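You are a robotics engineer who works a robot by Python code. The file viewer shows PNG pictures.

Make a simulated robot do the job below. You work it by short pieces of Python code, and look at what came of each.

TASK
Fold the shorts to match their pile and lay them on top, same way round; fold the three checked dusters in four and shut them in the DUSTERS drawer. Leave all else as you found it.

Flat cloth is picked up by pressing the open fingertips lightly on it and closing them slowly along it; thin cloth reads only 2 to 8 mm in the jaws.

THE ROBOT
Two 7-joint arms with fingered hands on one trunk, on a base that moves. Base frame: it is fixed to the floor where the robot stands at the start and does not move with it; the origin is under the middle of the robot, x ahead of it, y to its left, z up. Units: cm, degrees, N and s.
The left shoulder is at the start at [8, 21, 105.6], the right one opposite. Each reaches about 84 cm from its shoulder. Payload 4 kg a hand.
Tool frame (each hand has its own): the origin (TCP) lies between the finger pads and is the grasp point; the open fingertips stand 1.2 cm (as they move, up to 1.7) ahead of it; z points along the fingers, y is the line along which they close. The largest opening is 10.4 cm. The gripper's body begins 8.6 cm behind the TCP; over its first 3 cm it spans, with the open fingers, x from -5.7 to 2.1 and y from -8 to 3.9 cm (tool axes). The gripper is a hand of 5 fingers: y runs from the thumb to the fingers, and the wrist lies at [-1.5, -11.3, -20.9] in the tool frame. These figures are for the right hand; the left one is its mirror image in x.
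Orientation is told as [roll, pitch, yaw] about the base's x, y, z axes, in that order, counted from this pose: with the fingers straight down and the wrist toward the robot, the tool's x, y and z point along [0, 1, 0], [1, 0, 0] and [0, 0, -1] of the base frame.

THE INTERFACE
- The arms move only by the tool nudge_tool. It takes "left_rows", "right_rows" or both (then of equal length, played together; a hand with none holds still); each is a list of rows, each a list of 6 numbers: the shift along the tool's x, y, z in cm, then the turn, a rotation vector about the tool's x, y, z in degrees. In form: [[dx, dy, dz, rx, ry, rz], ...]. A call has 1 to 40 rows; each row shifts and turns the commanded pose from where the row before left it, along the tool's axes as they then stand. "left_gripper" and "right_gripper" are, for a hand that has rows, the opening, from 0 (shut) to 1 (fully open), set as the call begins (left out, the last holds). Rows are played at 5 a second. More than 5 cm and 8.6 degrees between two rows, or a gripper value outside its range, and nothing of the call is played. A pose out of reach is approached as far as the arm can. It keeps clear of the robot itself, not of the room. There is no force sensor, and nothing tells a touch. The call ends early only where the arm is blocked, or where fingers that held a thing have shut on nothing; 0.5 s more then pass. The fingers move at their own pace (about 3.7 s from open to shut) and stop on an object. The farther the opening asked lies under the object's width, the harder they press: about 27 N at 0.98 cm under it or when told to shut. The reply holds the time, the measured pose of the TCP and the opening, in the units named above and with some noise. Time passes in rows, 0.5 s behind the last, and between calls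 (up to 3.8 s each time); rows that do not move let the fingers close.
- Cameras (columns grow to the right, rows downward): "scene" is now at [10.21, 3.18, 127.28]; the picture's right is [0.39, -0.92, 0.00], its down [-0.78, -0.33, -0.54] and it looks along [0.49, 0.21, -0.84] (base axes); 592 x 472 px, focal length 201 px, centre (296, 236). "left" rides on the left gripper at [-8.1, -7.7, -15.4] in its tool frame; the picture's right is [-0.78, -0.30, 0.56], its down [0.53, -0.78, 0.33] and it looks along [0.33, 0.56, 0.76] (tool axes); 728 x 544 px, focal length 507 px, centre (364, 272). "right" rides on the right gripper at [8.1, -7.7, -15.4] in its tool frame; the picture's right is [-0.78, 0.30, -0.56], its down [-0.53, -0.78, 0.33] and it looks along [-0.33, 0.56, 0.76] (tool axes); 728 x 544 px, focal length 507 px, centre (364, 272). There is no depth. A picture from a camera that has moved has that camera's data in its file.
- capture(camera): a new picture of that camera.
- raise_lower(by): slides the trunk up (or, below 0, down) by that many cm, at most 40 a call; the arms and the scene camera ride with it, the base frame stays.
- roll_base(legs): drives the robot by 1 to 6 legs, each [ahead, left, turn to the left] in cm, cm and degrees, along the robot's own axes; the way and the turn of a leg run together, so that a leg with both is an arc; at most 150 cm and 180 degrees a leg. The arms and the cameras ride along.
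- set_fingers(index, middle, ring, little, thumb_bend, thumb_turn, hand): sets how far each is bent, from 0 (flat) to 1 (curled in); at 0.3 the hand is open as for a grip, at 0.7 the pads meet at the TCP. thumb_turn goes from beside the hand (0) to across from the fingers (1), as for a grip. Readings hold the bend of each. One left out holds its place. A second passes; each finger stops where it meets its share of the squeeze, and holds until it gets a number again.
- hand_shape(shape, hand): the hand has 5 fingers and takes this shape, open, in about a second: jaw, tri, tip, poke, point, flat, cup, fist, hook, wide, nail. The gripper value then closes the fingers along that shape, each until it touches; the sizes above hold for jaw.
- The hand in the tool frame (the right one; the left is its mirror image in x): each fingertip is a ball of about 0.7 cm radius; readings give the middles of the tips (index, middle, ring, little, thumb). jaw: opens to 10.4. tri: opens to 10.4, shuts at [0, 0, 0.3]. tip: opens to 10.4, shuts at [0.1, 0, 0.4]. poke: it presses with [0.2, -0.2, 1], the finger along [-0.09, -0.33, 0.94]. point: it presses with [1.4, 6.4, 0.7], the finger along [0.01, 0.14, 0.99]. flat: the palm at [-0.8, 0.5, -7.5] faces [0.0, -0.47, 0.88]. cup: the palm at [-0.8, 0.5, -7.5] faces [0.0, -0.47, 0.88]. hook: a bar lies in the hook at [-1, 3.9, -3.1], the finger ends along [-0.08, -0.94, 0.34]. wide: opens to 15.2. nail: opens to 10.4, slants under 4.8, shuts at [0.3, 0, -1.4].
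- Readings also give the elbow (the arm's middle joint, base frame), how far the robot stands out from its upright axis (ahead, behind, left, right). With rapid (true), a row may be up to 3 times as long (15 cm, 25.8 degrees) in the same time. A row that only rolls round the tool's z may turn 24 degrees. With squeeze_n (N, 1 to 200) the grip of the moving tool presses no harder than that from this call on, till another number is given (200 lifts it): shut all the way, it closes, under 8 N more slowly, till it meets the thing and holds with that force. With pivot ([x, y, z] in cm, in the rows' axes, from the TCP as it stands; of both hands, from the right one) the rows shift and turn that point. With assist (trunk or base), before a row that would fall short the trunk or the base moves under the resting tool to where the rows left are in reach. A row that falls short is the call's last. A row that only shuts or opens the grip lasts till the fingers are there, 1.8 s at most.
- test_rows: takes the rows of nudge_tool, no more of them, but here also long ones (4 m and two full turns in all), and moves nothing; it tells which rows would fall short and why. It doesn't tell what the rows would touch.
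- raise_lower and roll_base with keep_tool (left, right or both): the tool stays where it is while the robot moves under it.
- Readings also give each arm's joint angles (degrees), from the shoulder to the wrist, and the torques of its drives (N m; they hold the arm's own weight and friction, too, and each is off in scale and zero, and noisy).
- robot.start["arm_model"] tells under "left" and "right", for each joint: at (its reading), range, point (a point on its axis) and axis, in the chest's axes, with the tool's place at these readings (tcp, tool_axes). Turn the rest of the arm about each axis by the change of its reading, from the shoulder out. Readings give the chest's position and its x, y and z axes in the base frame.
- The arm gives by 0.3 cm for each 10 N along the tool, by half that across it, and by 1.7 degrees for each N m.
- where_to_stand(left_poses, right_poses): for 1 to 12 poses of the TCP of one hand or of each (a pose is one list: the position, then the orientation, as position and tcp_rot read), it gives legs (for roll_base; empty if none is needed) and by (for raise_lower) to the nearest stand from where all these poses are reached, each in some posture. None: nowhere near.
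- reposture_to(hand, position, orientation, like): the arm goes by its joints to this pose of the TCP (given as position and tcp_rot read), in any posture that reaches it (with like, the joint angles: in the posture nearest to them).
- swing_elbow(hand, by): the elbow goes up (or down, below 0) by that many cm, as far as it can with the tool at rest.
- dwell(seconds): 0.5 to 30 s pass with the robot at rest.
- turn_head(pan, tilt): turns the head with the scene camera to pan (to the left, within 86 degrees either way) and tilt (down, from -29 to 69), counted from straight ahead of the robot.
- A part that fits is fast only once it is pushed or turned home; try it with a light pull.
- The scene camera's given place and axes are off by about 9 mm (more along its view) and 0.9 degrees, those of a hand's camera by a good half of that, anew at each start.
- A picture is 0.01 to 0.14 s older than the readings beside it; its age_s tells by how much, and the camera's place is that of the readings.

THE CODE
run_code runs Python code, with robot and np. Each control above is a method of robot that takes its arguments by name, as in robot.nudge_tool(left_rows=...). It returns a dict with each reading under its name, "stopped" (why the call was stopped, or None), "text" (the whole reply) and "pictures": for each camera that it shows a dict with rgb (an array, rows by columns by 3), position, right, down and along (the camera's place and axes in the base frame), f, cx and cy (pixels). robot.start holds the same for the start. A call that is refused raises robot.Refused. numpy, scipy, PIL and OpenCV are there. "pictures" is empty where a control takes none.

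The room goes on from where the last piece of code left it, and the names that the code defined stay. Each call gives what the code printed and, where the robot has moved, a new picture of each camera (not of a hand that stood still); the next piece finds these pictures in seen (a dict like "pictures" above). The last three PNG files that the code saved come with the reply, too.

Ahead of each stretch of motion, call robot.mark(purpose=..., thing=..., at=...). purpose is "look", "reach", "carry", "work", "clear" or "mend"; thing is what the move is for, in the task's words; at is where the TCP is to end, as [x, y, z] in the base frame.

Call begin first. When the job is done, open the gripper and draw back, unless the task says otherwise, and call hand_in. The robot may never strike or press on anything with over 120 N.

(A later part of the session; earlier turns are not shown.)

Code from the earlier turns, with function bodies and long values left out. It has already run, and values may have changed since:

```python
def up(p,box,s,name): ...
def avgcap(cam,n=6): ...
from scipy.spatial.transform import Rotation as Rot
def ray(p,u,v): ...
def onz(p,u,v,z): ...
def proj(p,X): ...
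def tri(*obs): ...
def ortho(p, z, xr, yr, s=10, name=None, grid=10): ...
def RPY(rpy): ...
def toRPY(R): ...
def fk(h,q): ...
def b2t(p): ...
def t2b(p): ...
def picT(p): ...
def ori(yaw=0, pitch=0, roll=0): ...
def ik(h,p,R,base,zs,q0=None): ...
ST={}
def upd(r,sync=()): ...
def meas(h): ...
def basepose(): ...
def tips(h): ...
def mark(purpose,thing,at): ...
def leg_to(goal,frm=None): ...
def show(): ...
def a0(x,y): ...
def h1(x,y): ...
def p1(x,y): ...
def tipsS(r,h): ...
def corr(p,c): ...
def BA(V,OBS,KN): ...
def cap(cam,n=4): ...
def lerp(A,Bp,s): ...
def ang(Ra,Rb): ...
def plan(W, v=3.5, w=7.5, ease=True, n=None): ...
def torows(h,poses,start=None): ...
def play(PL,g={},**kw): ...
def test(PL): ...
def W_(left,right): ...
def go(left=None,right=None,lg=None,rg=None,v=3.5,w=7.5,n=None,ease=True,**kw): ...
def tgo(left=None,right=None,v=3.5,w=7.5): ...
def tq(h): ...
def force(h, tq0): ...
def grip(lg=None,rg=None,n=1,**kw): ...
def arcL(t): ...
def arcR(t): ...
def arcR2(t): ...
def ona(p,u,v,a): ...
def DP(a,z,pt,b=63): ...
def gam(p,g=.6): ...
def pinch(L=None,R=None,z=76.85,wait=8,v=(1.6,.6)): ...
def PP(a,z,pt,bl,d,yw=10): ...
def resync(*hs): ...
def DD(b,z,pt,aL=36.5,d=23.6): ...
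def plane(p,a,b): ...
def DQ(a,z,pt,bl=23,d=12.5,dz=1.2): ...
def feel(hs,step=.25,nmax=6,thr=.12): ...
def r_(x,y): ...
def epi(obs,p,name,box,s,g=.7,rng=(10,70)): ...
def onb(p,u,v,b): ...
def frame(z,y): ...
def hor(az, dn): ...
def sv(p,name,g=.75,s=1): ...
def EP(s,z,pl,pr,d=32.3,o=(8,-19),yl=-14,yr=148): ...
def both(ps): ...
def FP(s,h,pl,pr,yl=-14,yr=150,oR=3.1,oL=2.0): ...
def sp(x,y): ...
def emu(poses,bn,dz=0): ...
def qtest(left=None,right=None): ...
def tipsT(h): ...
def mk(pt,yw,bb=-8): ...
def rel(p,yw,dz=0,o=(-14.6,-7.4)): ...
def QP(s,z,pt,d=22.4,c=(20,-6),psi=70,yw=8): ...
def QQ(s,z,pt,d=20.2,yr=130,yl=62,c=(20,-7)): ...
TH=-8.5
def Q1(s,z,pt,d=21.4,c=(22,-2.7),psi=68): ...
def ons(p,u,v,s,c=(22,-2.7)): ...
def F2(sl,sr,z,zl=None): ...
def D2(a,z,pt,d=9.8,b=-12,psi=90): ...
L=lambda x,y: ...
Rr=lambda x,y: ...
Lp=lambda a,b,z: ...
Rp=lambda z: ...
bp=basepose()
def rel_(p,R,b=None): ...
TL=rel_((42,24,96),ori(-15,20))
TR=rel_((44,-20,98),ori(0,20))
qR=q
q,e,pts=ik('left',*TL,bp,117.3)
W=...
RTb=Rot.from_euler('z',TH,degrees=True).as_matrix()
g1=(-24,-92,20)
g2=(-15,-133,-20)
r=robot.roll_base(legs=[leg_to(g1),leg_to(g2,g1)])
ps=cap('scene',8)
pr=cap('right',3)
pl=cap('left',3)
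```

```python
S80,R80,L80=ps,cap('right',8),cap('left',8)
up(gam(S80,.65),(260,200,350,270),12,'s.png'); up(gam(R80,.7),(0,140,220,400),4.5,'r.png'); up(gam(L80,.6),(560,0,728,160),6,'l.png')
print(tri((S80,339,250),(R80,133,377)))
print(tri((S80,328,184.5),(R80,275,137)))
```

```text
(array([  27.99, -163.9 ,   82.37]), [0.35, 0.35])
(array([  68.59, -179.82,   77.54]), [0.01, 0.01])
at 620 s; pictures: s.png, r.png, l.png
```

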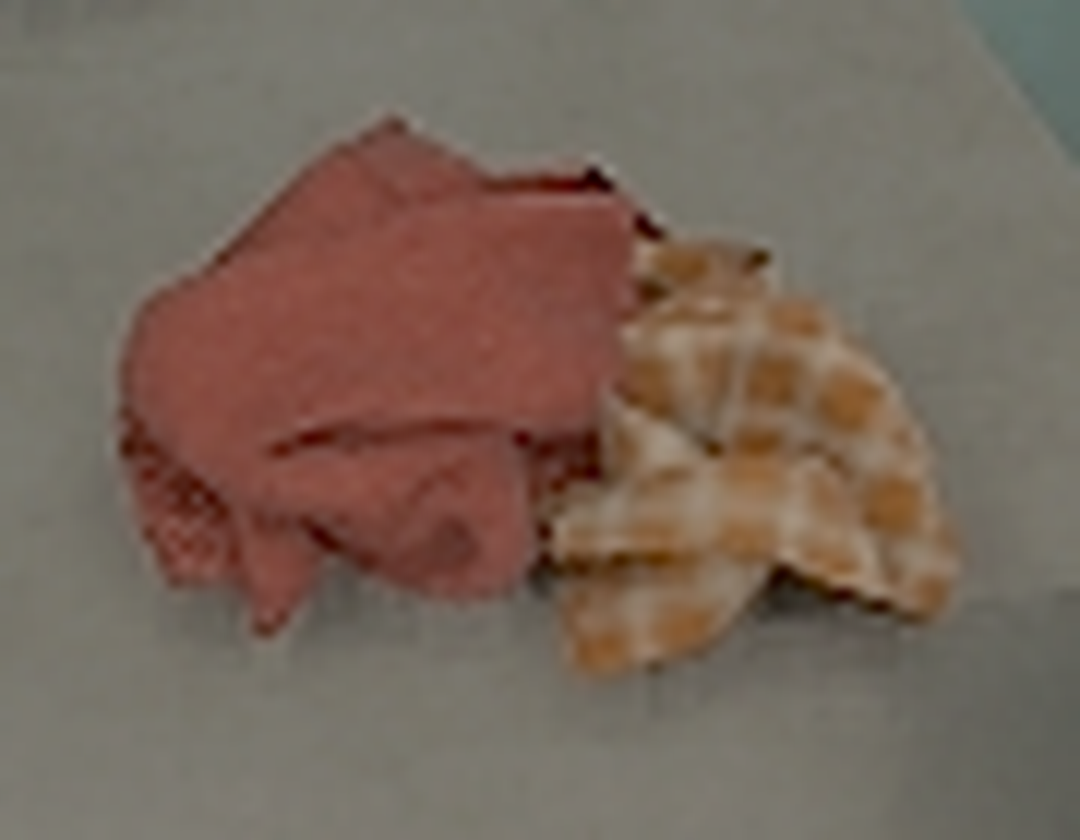

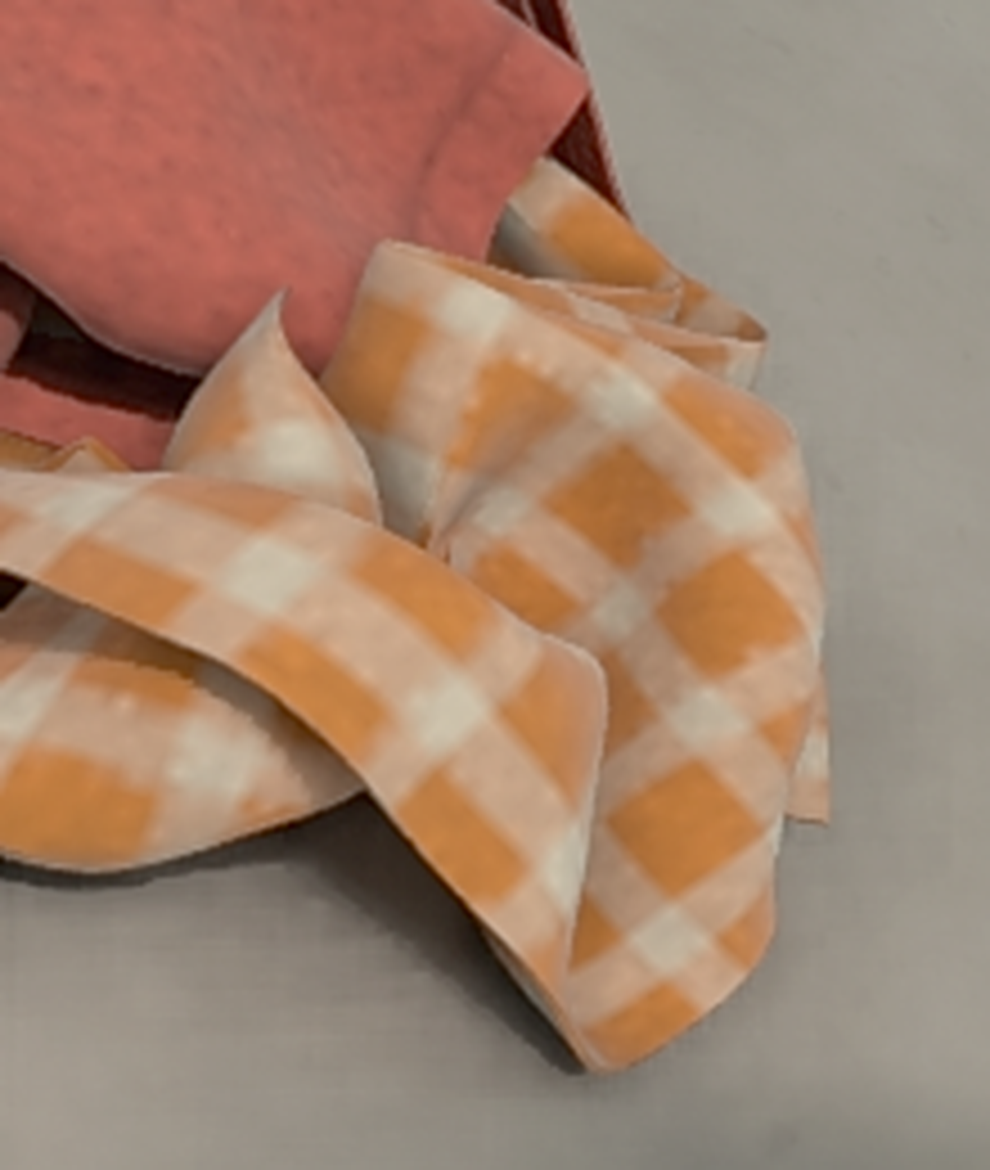

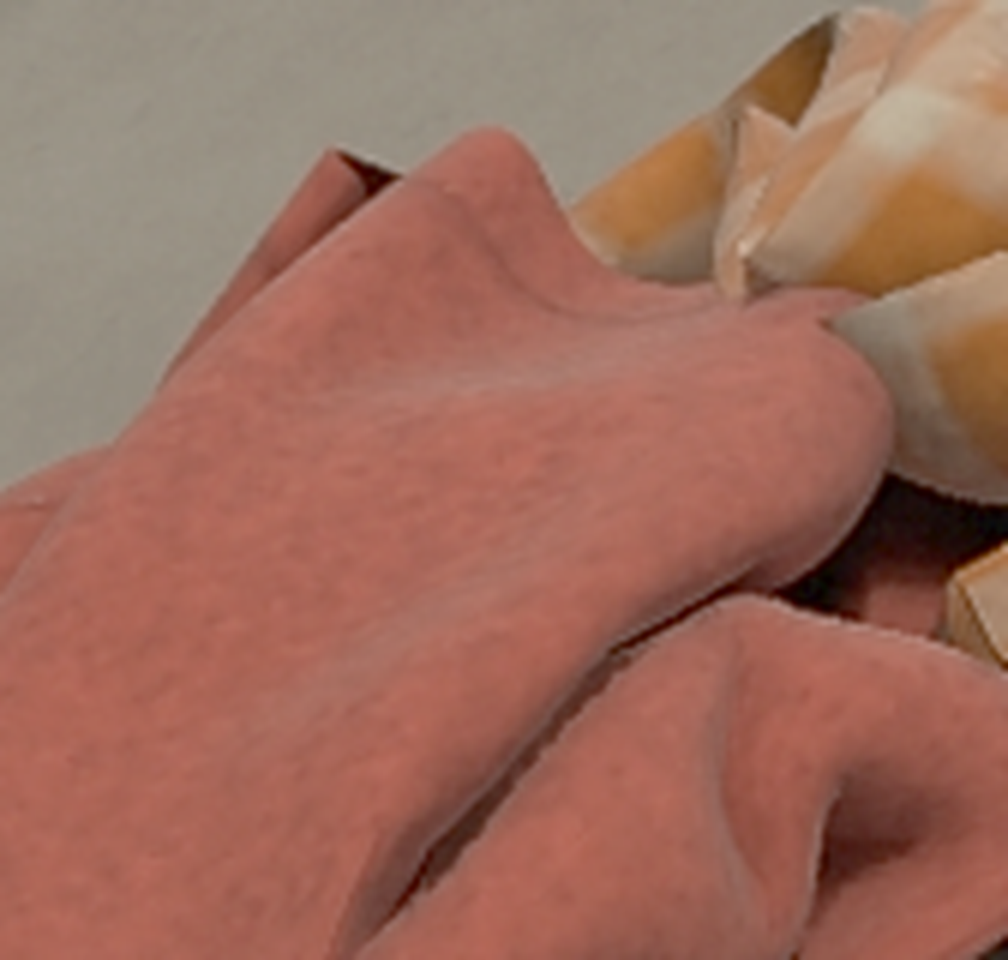

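```python
Sz=lambda x,y:(S80,260+x/12,200+y/12); Rz_=lambda x,y:(R80,x/4.5,140+y/4.5); Lz=lambda x,y:(L80,560+x/6,y/6)
print('A',tri(Rz_(283,290),Lz(822,322)),tri(Rz_(283,290),Lz(822,322),Sz(610,388)))
print('C',tri(Rz_(680,280),Lz(748,105)))
print('fold',tri(Rz_(385,242),Lz(745,248)))
print('far',tri(Rz_(765,332),Lz(835,15)),tri(Rz_(765,332),Lz(835,15),Sz(768,255)))
print('near',tri(Rz_(605,1072),Sz(935,620)))
print('x',tri(Rz_(275,570),Sz(705,490)))
for z in(76,76.5,77,78): print(z,'B',onz(*Rz_(828,823),z),'tc',onz(R80,314,515,z),onz(R80,275,137,z),onz(S80,328,184.5,z),onz(S80,158,337,z))
print(tri((L80,390,412),(S80,217,244.5)))
ortho(gam(R80,.7),78,(20,55),(-175,-140),25,'o.png',grid=5)
```

```text
A (array([  40.56, -158.33,   81.02]), [0.03, 0.03]) (array([  40.47, -158.38,   80.99]), [0.08, 0.13, 0.2])
C (array([  44.46, -164.26,   80.37]), [0.13, 0.13])
fold (array([  41.87, -159.45,   81.46]), [0.03, 0.03])
far (array([  43.98, -165.85,   80.38]), [0.09, 0.09]) (array([  44.06, -165.88,   80.39]), [0.04, 0.15, 0.11])
near (array([  30.17, -165.31,   78.04]), [0.1, 0.1])
x (array([  34.55, -159.07,   82.05]), [0.18, 0.18])
76 B [  37.   -169.36   76.  ] tc [  22.25 -180.26   76.  ] [  71.32 -181.     76.  ] [  70.38 -180.89   76.  ] [  22.8  -102.77   76.  ]
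76.5 B [  36.62 -169.15   76.5 ] tc [  22.09 -179.88   76.5 ] [  70.43 -180.61   76.5 ] [  69.8  -180.54   76.5 ] [  22.59 -103.04   76.5 ]
77 B [  36.24 -168.94   77.  ] tc [  21.93 -179.51   77.  ] [  69.54 -180.22   77.  ] [  69.22 -180.2    77.  ] [  22.38 -103.3    77.  ]
78 B [  35.49 -168.51   78.  ] tc [  21.62 -178.76   78.  ] [  67.76 -179.45   78.  ] [  68.06 -179.51   78.  ] [  21.96 -103.83   78.  ]
(array([  50.56, -123.03,   76.74]), [0.01, 0.01])
at 620 s; pictures: o.png
```

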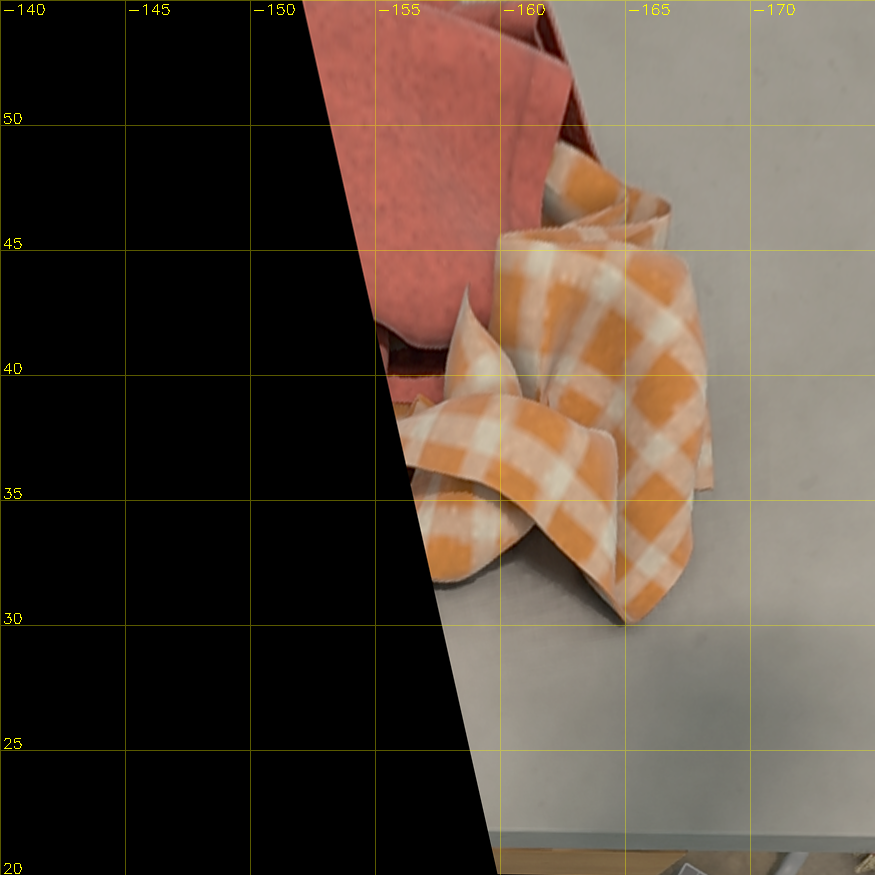

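```python
W=dict(right=[((35,-172,87),ori(50,3))])
print(qtest(**W))
mark('reach','orange checked duster',(35,-172,87))
go(**W,rg=.4); show()
R81=cap('right',8); sv(R81,'r.png',.7); ortho(gam(R81,.7),76.5,(25,52),(-178,-150),30,'o.png',grid=5)
```

```text
every row is in reach
t 622.9 base [ -14.61 -133.29  -20.4 ] chest z 117.3
left [  33.1  -124.9    96.01] z [ 0.28 -0.19 -0.94] y [ 0.77 -0.54  0.34] w 5.1 err [-0.05 -0.27  0.04] q [  98.   77. -102.  134.   43.  -40.   35.] elb [  4.35 -87.32 110.8 ]
right [  34.97 -172.27   86.97] z [ 0.03  0.05 -1.  ] y [0.64 0.76 0.05] w 4.24 err [-0.03 -0.27 -0.03] q [ -12.   63.   61.   56.  -11. -104.  -97.] elb [  12.05 -157.75  102.8 ]
at 623 s; pictures: scene, right, r.png, o.png
```

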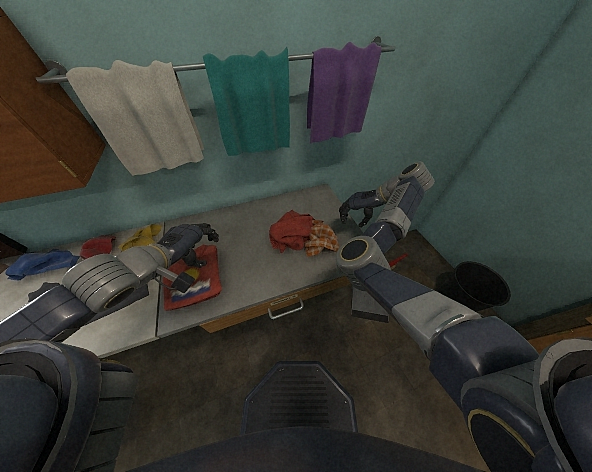

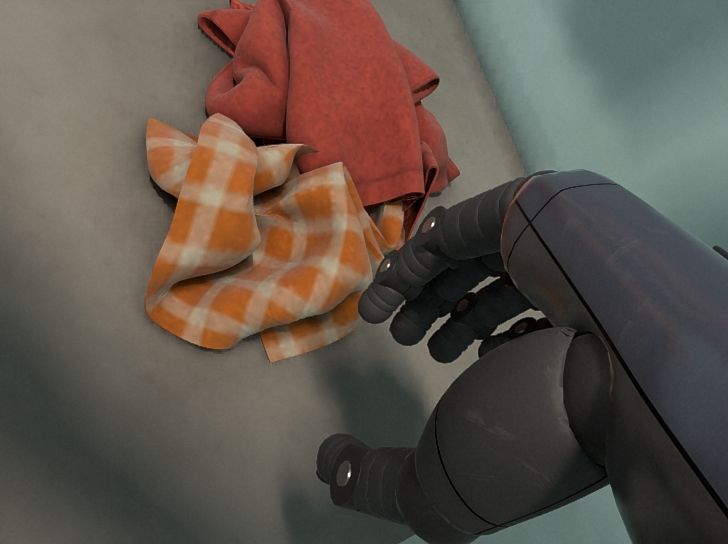

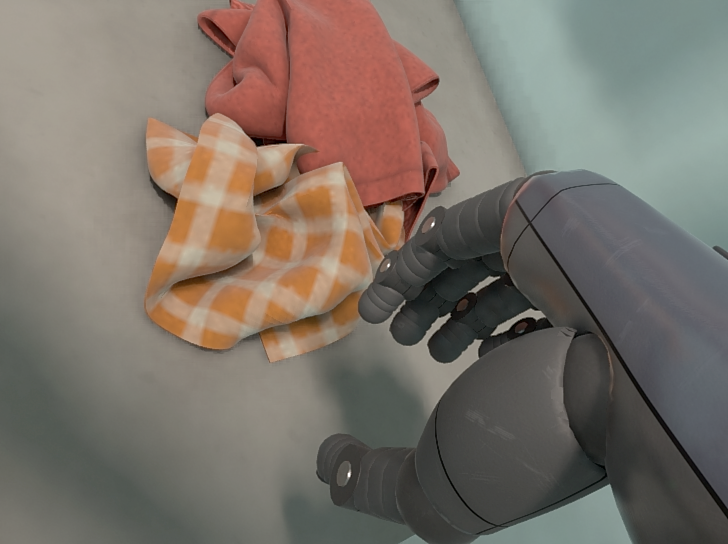

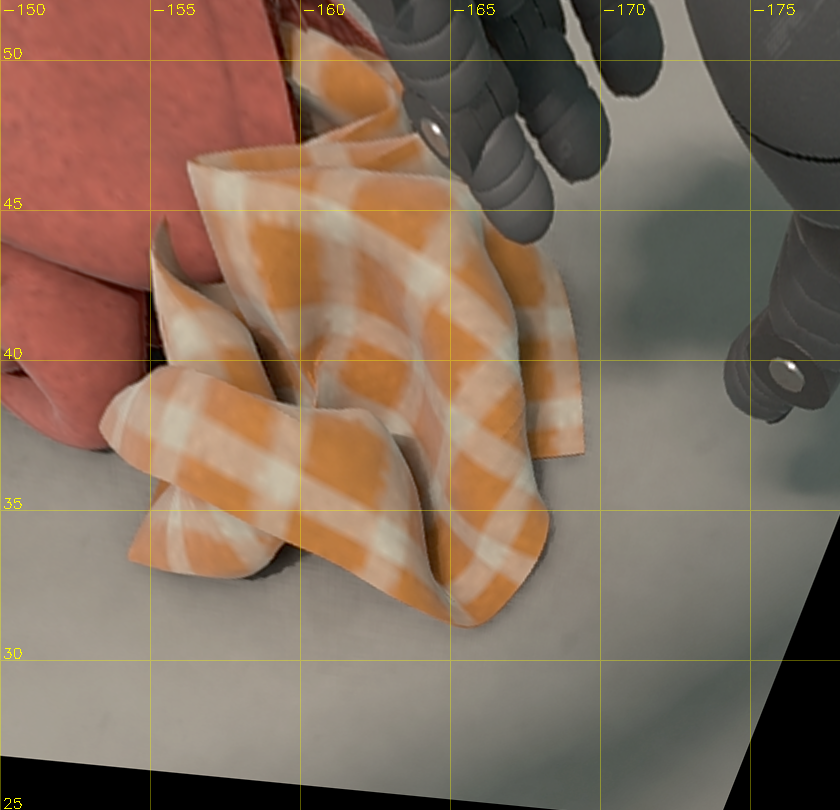

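```python
print('B',tri(Rz_(828,823),(R81,270.5,362.5)))
print('A',tri(Rz_(283,290),(R81,319,151)))
up(gam(R81,.7),(220,270,380,380),7,'r.png')
print(qtest(right=[((39.3,-171,80),ori(8,1)),((39.3,-168.8,77.2),ori(5,1))]))
```

```text
B (array([  37.17, -169.4 ,   75.89]), [0.08, 0.08])
A (array([  41.26, -158.38,   80.47]), [0.12, 0.12])
every row is in reach
at 623 s; pictures: scene, r.png
```

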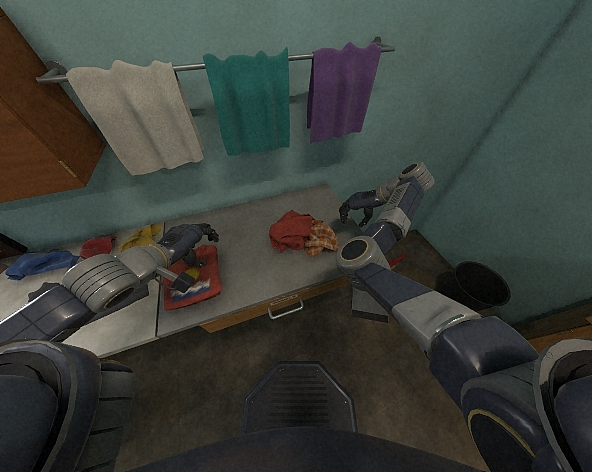

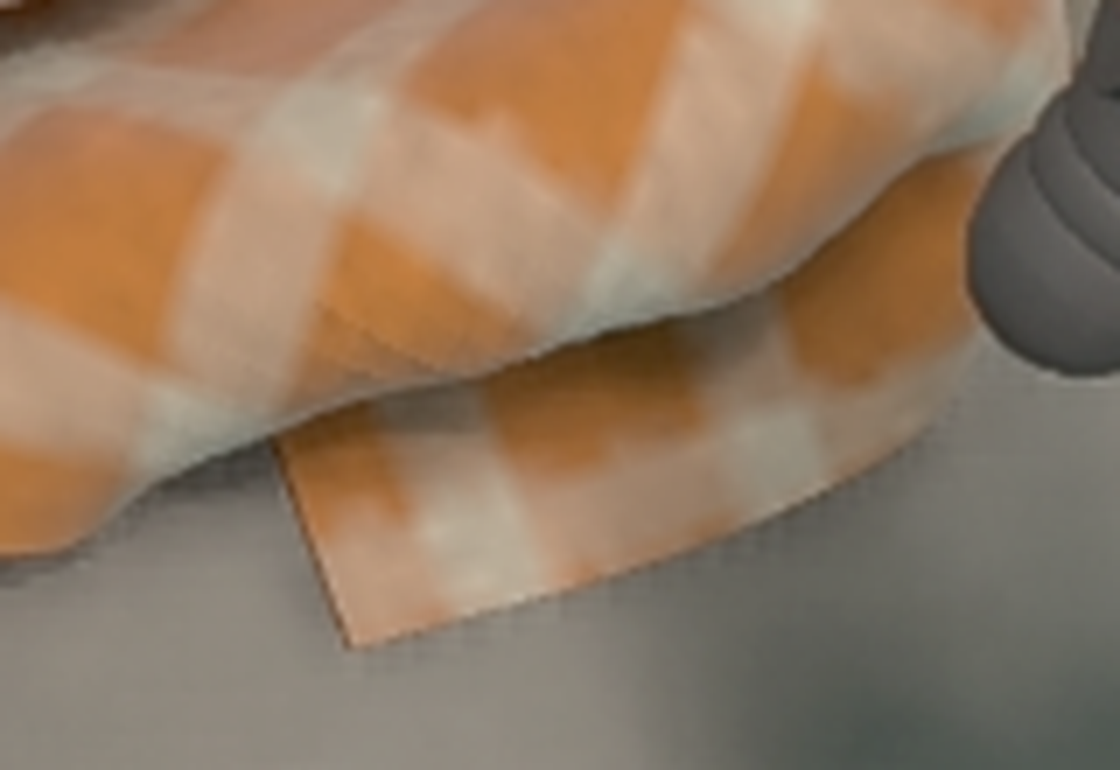

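```python
RO=ori(5,.8); mark('reach','orange checked duster',(39.5,-168.8,77))
T0=None
go(right=[((39,-171.6,81),ori(12,1)),((39.4,-170.8,78.4),RO),((39.45,-168.7,78.0),RO)],rg=.33,v=[2.5,1.5,1])
T0=tq('right')
go(right=[((39.45,-168.7,77.0),RO)],v=.5)
print(force('right',T0),tips('right')); 
pr=cap('right',4); sv(pr,'r.png',.6)
```

```text
[-2.53  1.52  8.15] [[  41.82 -168.14   76.82]
 [  41.85 -169.81   76.94]
 [  42.07 -171.5    77.25]
 [  42.46 -172.89   78.43]
 [  36.95 -169.2    76.76]]
at 627 s; pictures: scene, right, r.png
```

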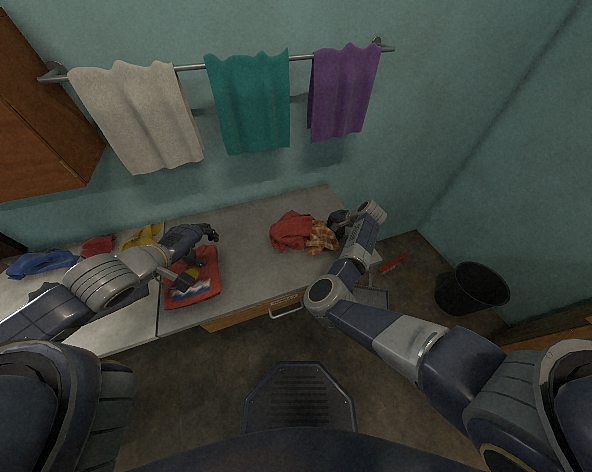

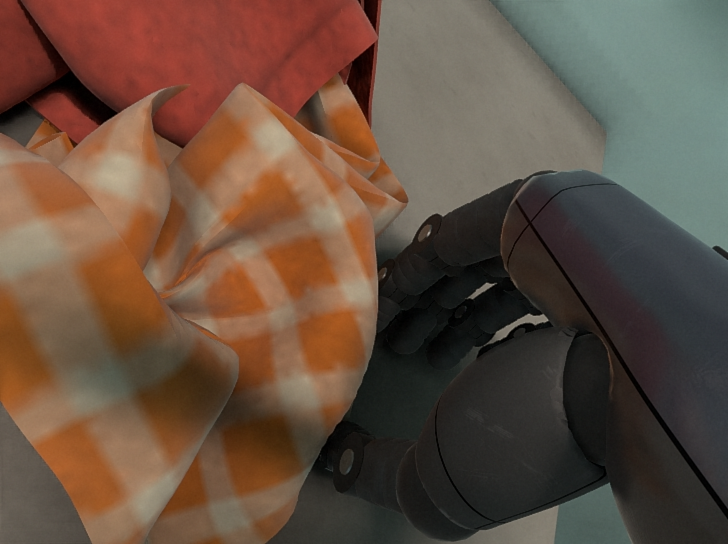

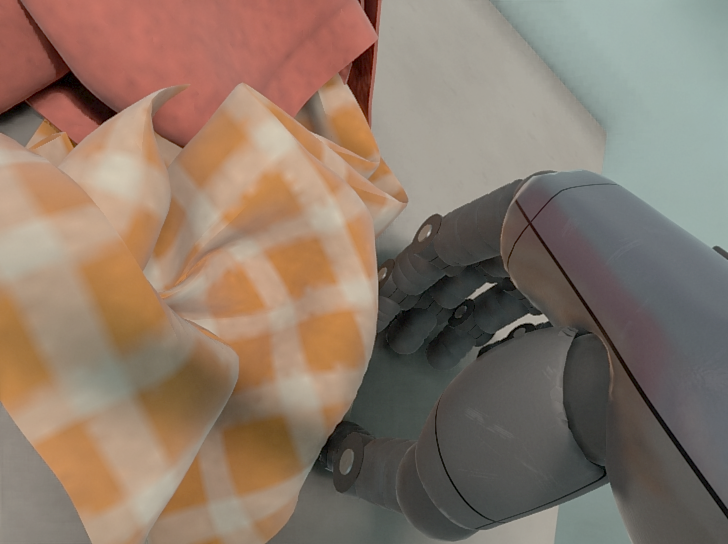

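```python
grip(rg=0,n=8)
print(ST['right_grip_width'],force('right',T0))
mark('carry','orange checked duster',(37,-173,84))
go(right=[((39.3,-169.5,78),RO),((38,-172.5,81),RO),((36.5,-174,85),RO)],v=[.8,1.5,2])
show(); pr=cap('right',4); sv(pr,'r.png',.6); ps=cap('scene',6); up(gam(ps,.65),(260,180,380,280),8,'s.png')
```

```text
0.0 [-0.63  0.35  7.61]
t 632.5 base [ -14.61 -133.29  -20.4 ] chest z 117.32
left [  33.12 -124.88   96.01] z [ 0.28 -0.19 -0.94] y [ 0.77 -0.54  0.34] w 5.1 err [-0.03 -0.25  0.04] q [  98.   77. -102.  134.   43.  -40.   35.] elb [  4.35 -87.31 110.8 ]
right [  36.51 -174.22   84.95] z [ 0.02  0.   -1.  ] y [1.   0.09 0.02] w 0.0 err [ 0.01 -0.22 -0.05] q [-27.  57.  69.  73. -18. -80. -63.] elb [  10.24 -151.05  100.5 ]
at 633 s; pictures: scene, right, r.png, s.png
```

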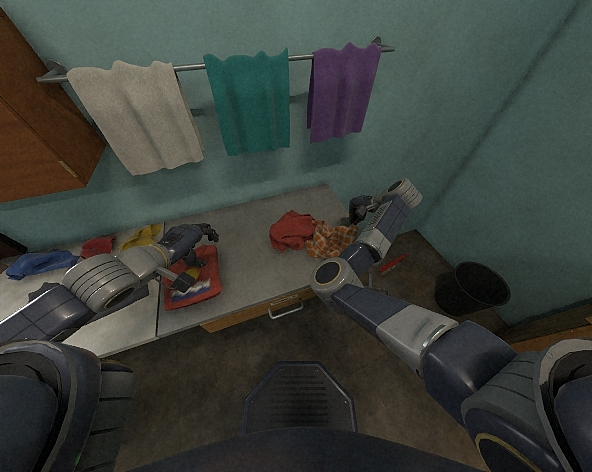

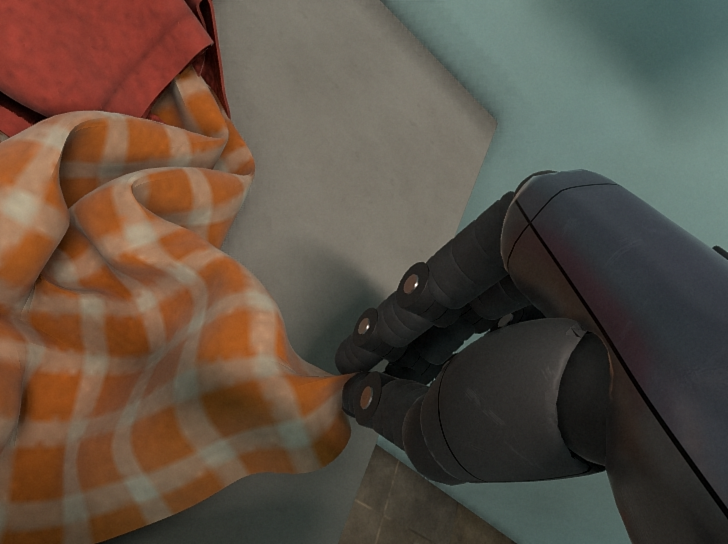

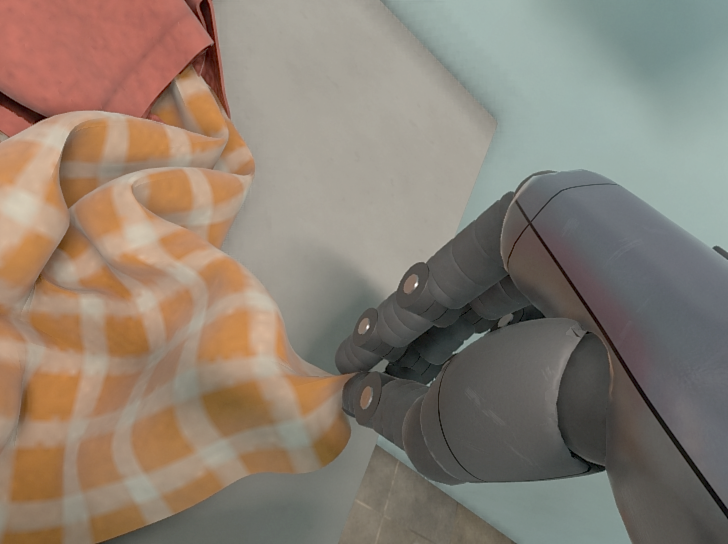

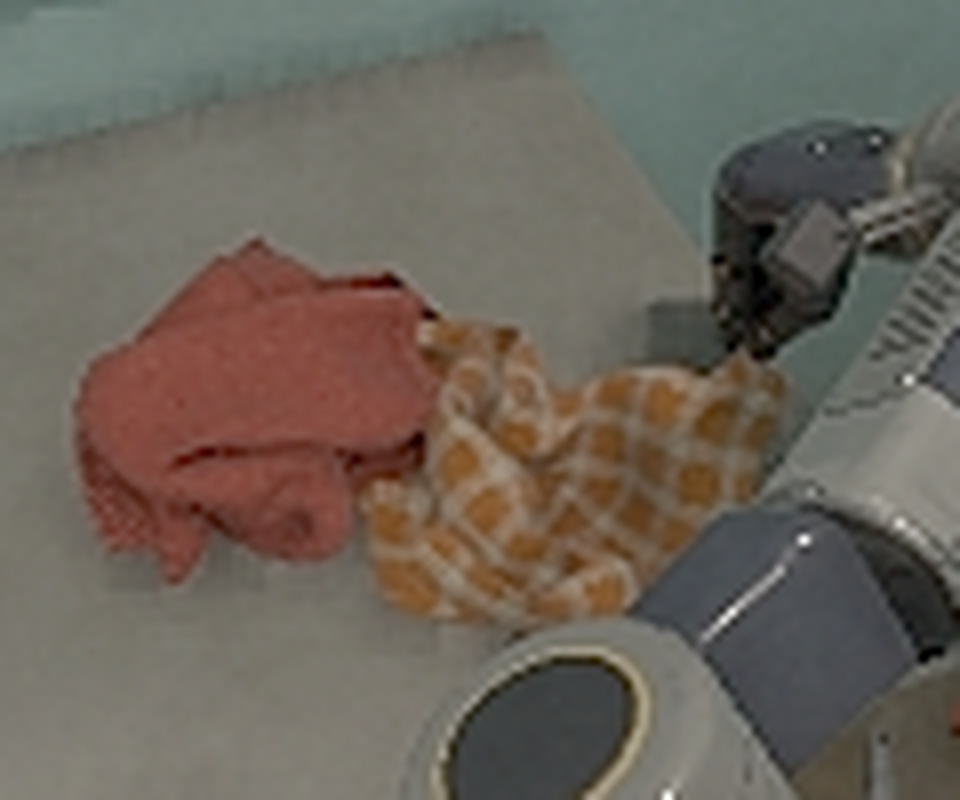

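```python
pr=cap('right',10); up(gam(pr,.5),(240,300,460,500),5,'r.png'); pl=cap('left',6); sv(pl,'l.png',.6)
print(ST['right_fingertips'],ST['right_bend'])
```

```text
[[0.69, 0.53, 0.5], [-1.04, -0.2, 0.27], [-2.79, 0.08, 0.03], [-4.2, 0.17, -1.24], [-0.16, -0.59, 0.26]] [0.68, 0.72, 0.72, 0.72, 0.72, 1.0]
at 633 s; pictures: r.png, l.png
```

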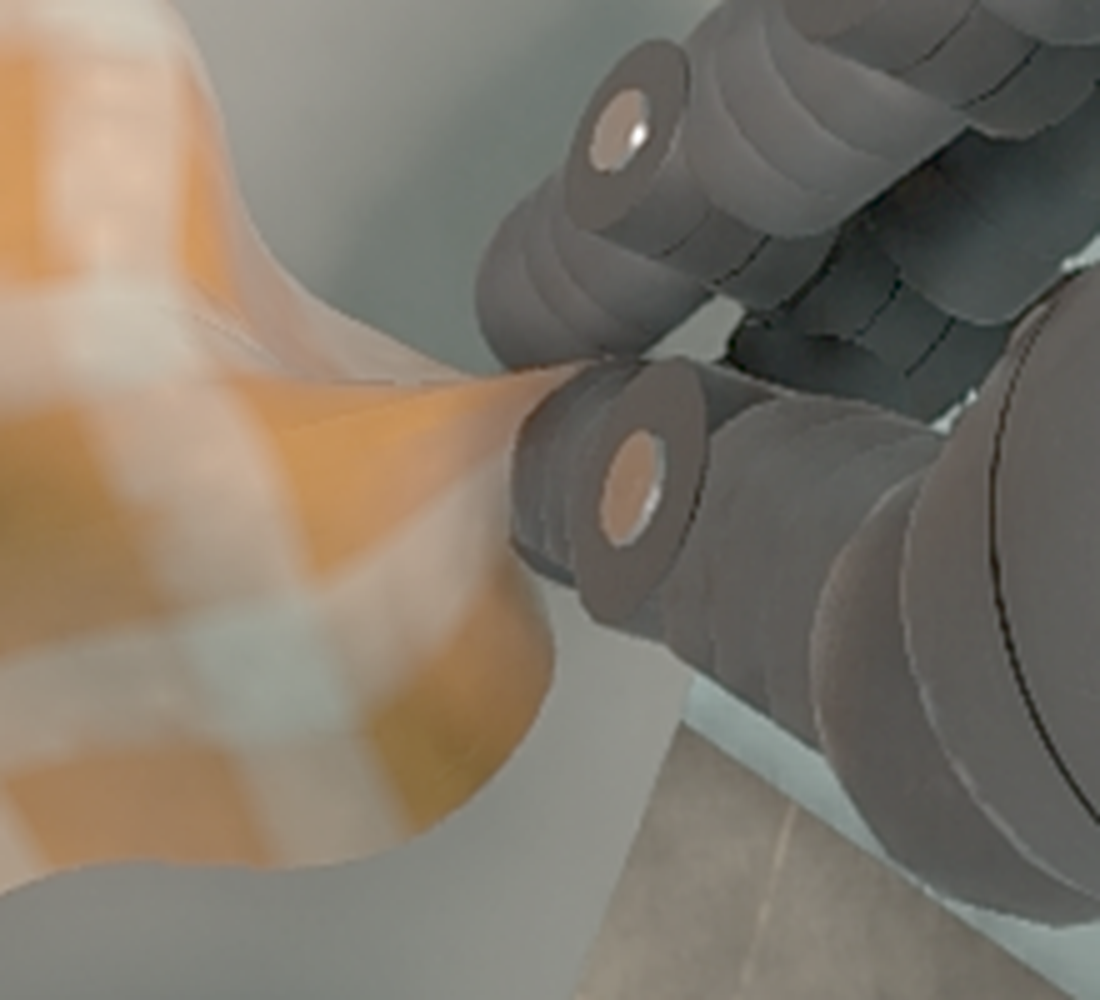

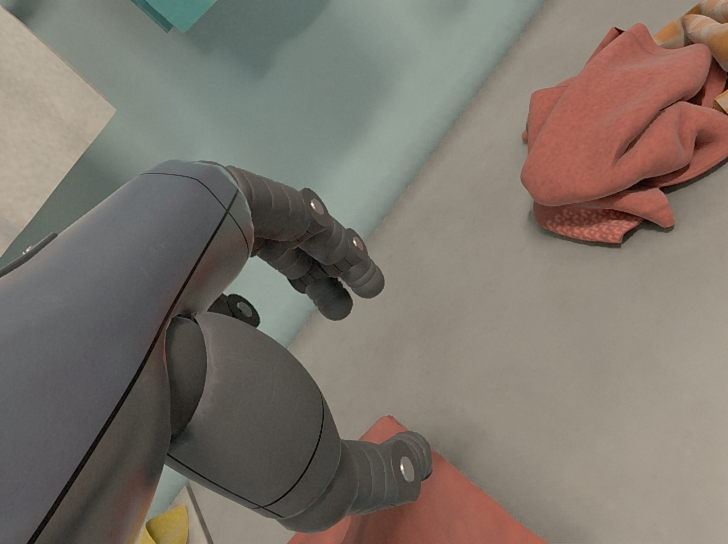

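```python
W=dict(right=[((34.5,-174,95),ori(5,5)),((32,-172,106),ori(5,15)),((31,-170,114),ori(5,25))])
print(qtest(**W))
mark('carry','orange checked duster',(31,-170,114))
go(**W,v=2.2); show()
pr=cap('right',4); sv(pr,'r.png',.6); ps=cap('scene',6); sv(ps,'s.png',.65,2); pl=cap('left',4)
```

```text
every row is in reach
t 636.1 base [ -14.61 -133.29  -20.4 ] chest z 117.25
left [  33.12 -124.87   96.01] z [ 0.28 -0.19 -0.94] y [ 0.77 -0.54  0.34] w 5.1 err [-0.04 -0.24  0.04] q [  98.   77. -102.  134.   43.  -40.   36.] elb [  4.35 -87.31 110.8 ]
right [  30.97 -170.18  114.01] z [ 0.42  0.04 -0.91] y [0.9  0.07 0.42] w 0.0 err [-0.03 -0.18  0.01] q [ -32.   82.   58.  105.  -21. -110.  -62.] elb [  14.38 -148.3   111.8 ]
at 640 s; pictures: scene, right, r.png, s.png
```

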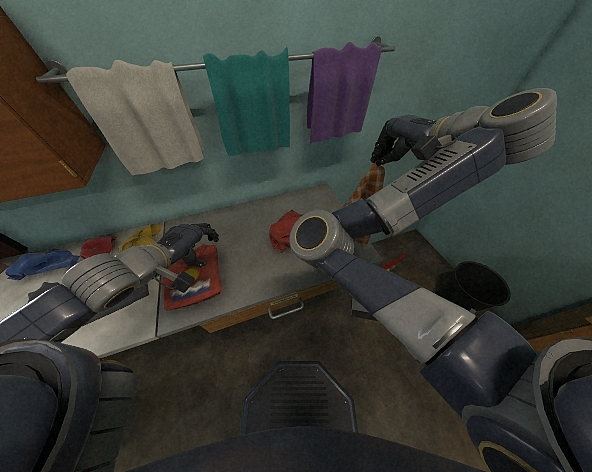

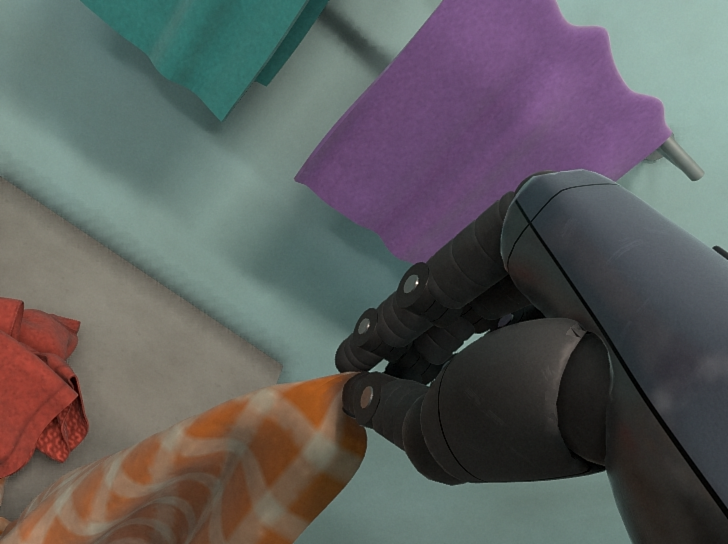

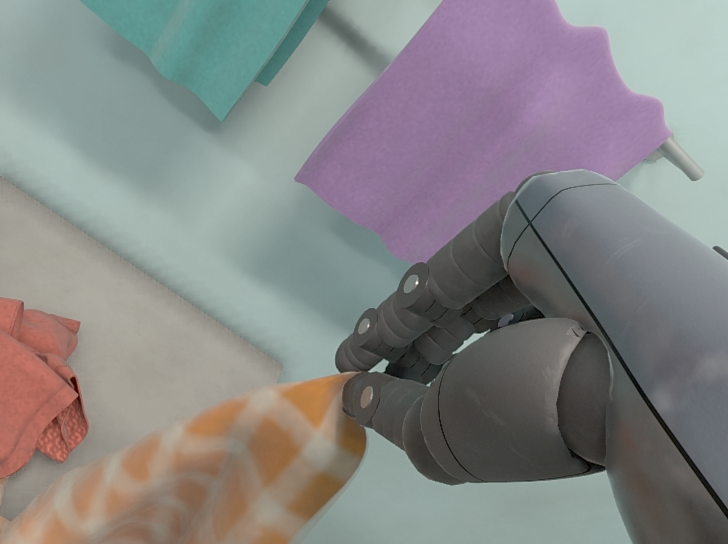

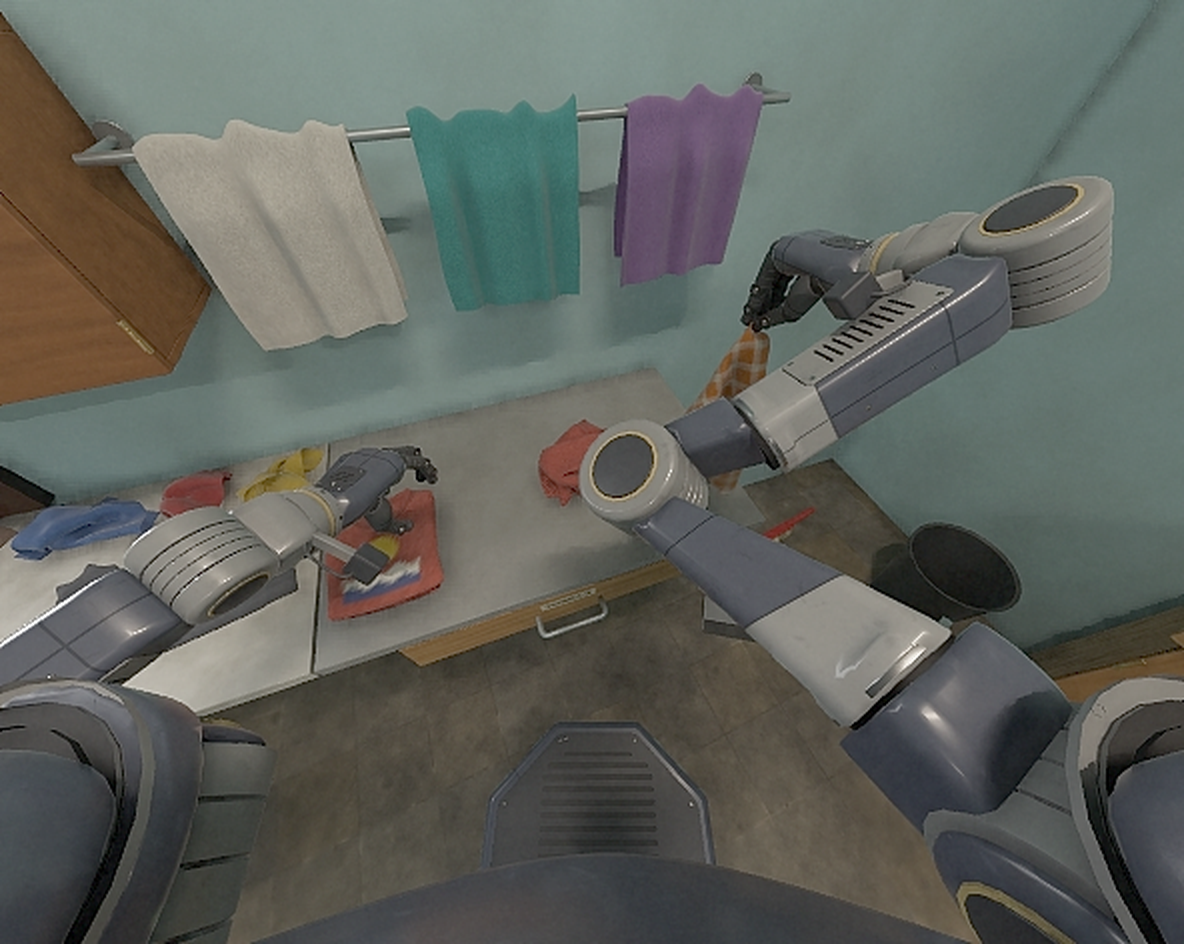

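```python
bp=basepose()
for p,R in [((26,-160,124),ori(0,55)),((26,-160,124),ori(10,70)),((26,-155,122),ori(20,60)),((28,-160,122),ori(-5,50))]:
    for q0 in [ST['right_joint angles'],[-20,20,20,110,0,-60,0],[10,50,-30,110,-40,-60,0]]:
        q,e,pts=ik('right',p,R,bp,117.3,q0); print(p,np.round(q),round(e,2),np.round(pts[3]))
    print(qtest(right=[(p,R)]))
```

```text
(26, -160, 124) [-57.  78.  52. 133. -12. -96. -54.] 0.0 [   8. -137.  110.]
(26, -160, 124) [-15.  52.  12. 133.  13. -95.  -8.] 0.0 [   8. -158.   97.]
(26, -160, 124) [  9.  52. -11. 133.  22. -89.  10.] 0.0 [   5. -167.   97.]
every row is in reach
(26, -160, 124) [ -56.   84.   77.  133.   17. -101.  -72.] 0.0 [   8. -137.  114.]
(26, -160, 124) [ -9.  34.  19. 133.  42. -69. -19.] 0.0 [   1. -158.   91.]
(26, -160, 124) [ 27.  34. -20. 133.  43. -55.  -2.] 0.0 [  -5. -168.   91.]
every row is in reach
(26, -155, 122) [ -58.   83.   71.  131.    7. -109.  -67.] 0.0 [   8. -136.  113.]
(26, -155, 122) [-12.  41.  17. 131.  43. -83. -15.] 0.0 [   3. -158.   93.]
(26, -155, 122) [ 19.  40. -16. 131.  49. -69.  -1.] 0.0 [  -1. -168.   93.]
every row is in reach
(28, -160, 122) [-60.  73.  50. 130. -19. -88. -48.] 0.0 [   6. -137.  107.]
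(28, -160, 122) [-20.  51.  10. 130.   1. -94.  -8.] 0.0 [   8. -156.   97.]
(28, -160, 122) [  3.  52. -13. 130.  11. -92.  10.] 0.0 [   6. -165.   97.]
every row is in reach
at 640 s; pictures: scene
```

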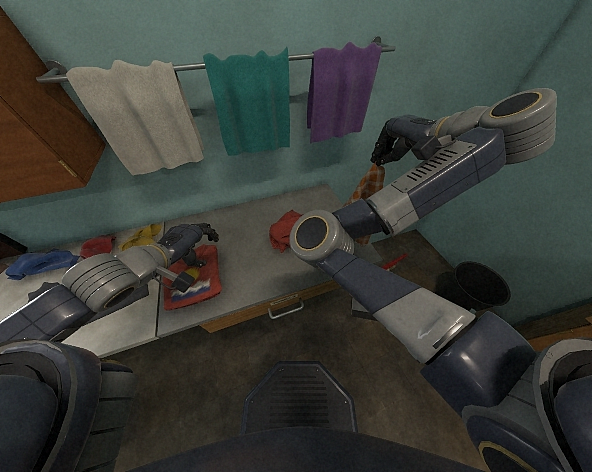

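```python
W=dict(right=[((29,-164,123),ori(0,55))],left=[((22,-138,102),hor(-85,12))])
print(qtest(**W))
mark('carry','orange checked duster',(29,-164,123))
go(**W,v=2.2,lg=.5); show()
e=b2t(ST['right_elbow'])[2]
if e>100:
    r=robot.swing_elbow(hand='right',by=float(96-e)); upd(r); print(r['stopped']); show()
ps=cap('scene',8); sv(ps,'s.png',.65,2); pl=cap('left',6); sv(pl,'l.png',.6)
```

```text
every row is in reach
t 643.1 base [ -14.61 -133.29  -20.4 ] chest z 117.27
left [  21.94 -138.25  101.99] z [ 0.08 -0.97 -0.21] y [1.   0.09 0.  ] w 5.1 err [-0.06 -0.25 -0.01] q [ 107.   60. -144.  143.  -39.  -26.  155.] elb [  0.65 -89.59 103.7 ]
right [  28.99 -164.22  122.93] z [ 0.82  0.   -0.57] y [ 0.57 -0.    0.82] w 0.0 err [-0.01 -0.22 -0.07] q [-50.  81.  61. 127.  -5. -95. -61.] elb [  10.48 -139.79  111.5 ]
None
t 645.1 base [ -14.61 -133.29  -20.4 ] chest z 117.35
left [  21.93 -138.27  101.99] z [ 0.08 -0.97 -0.21] y [1.   0.09 0.  ] w 5.1 err [-0.07 -0.27 -0.01] q [ 107.   60. -144.  143.  -39.  -26.  155.] elb [  0.55 -89.6  103.7 ]
right [  28.93 -164.29  122.92] z [ 0.82 -0.   -0.57] y [ 0.57 -0.    0.82] w 0.0 err [-0.07 -0.29 -0.08] q [-10.  50.  18. 127.  22. -88. -14.] elb [   7.16 -158.89   96.4 ]
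at 645 s; pictures: scene, right, left, s.png, l.png
```

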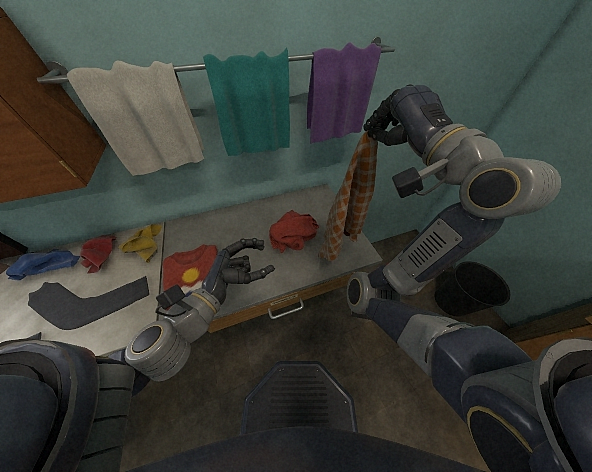

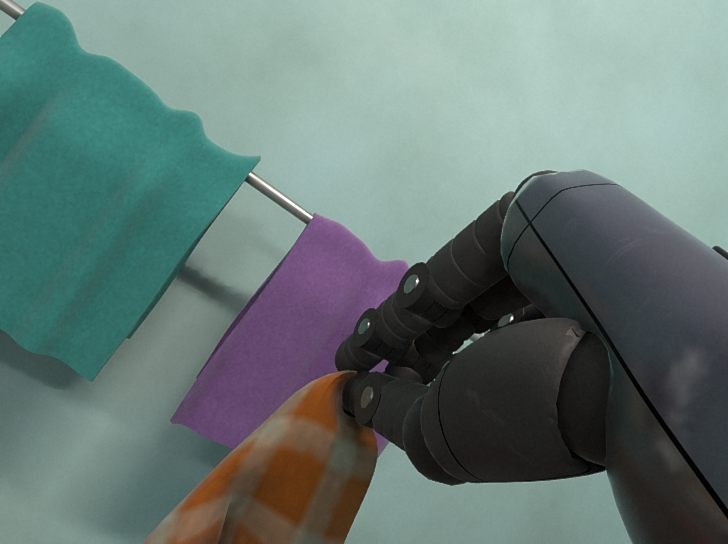

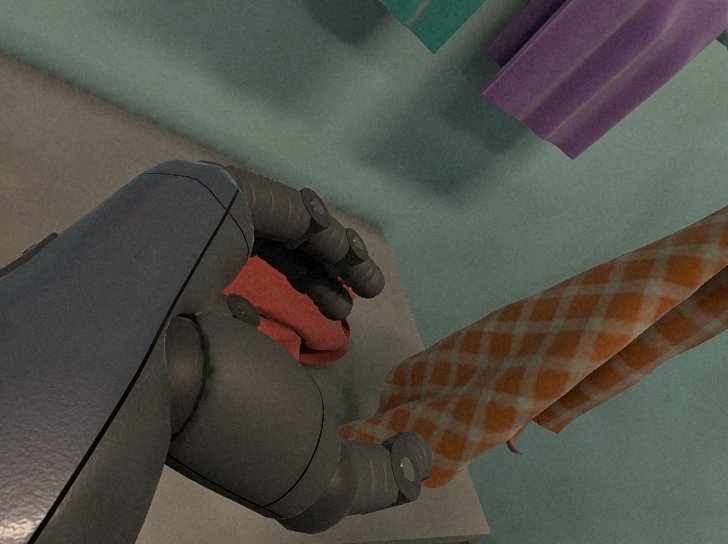

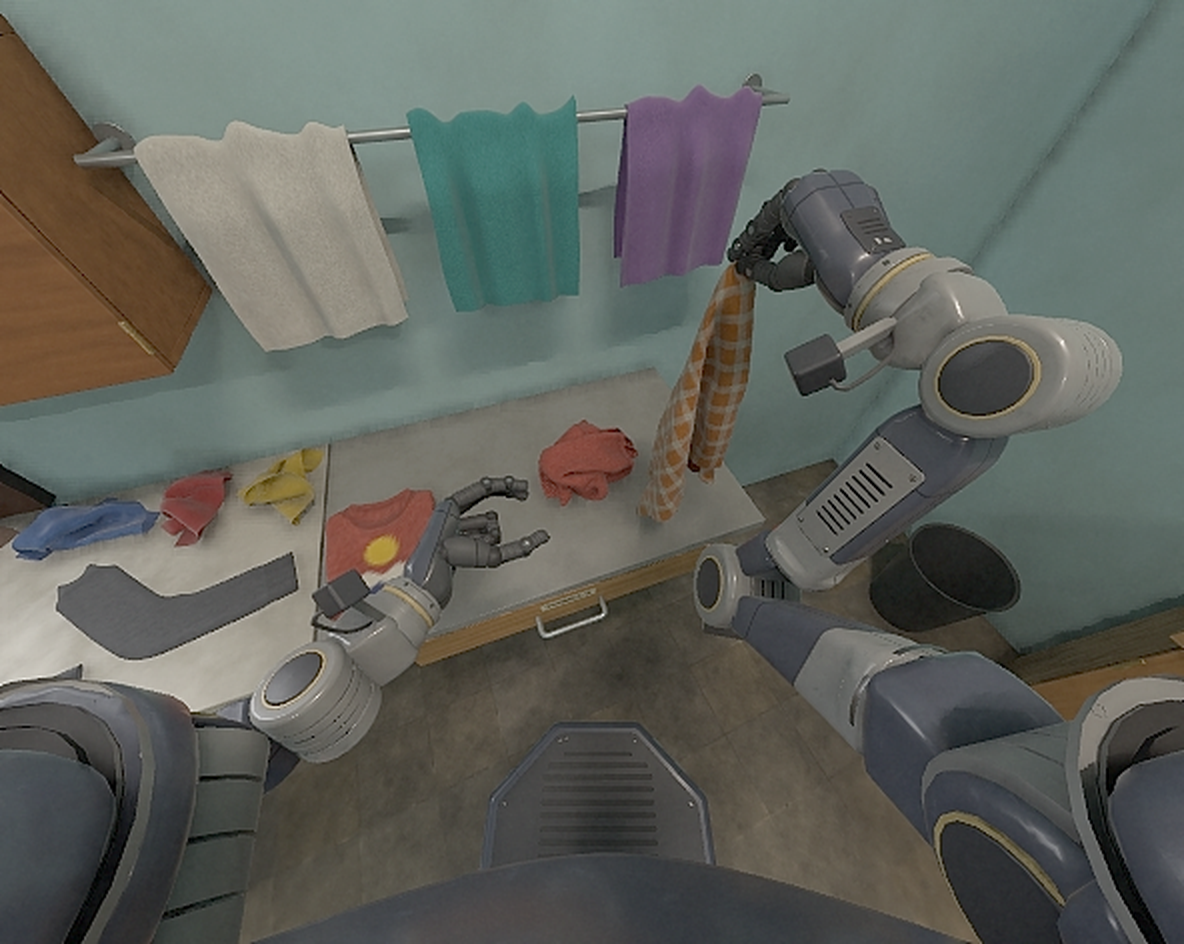

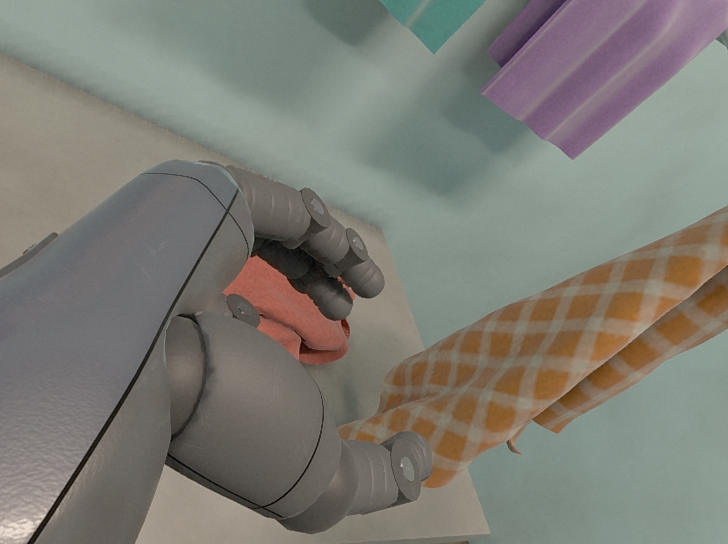

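```python
S82=cap('scene',12); L82=cap('left',12); R82=cap('right',10)
up(gam(S82,.6),(305,115,395,275),7,'s.png'); up(gam(L82,.55),(330,190,728,500),3.3,'l.png'); up(gam(R82,.6),(140,330,440,544),3.5,'r.png')
```

```text
at 645 s; pictures: s.png, l.png, r.png
```

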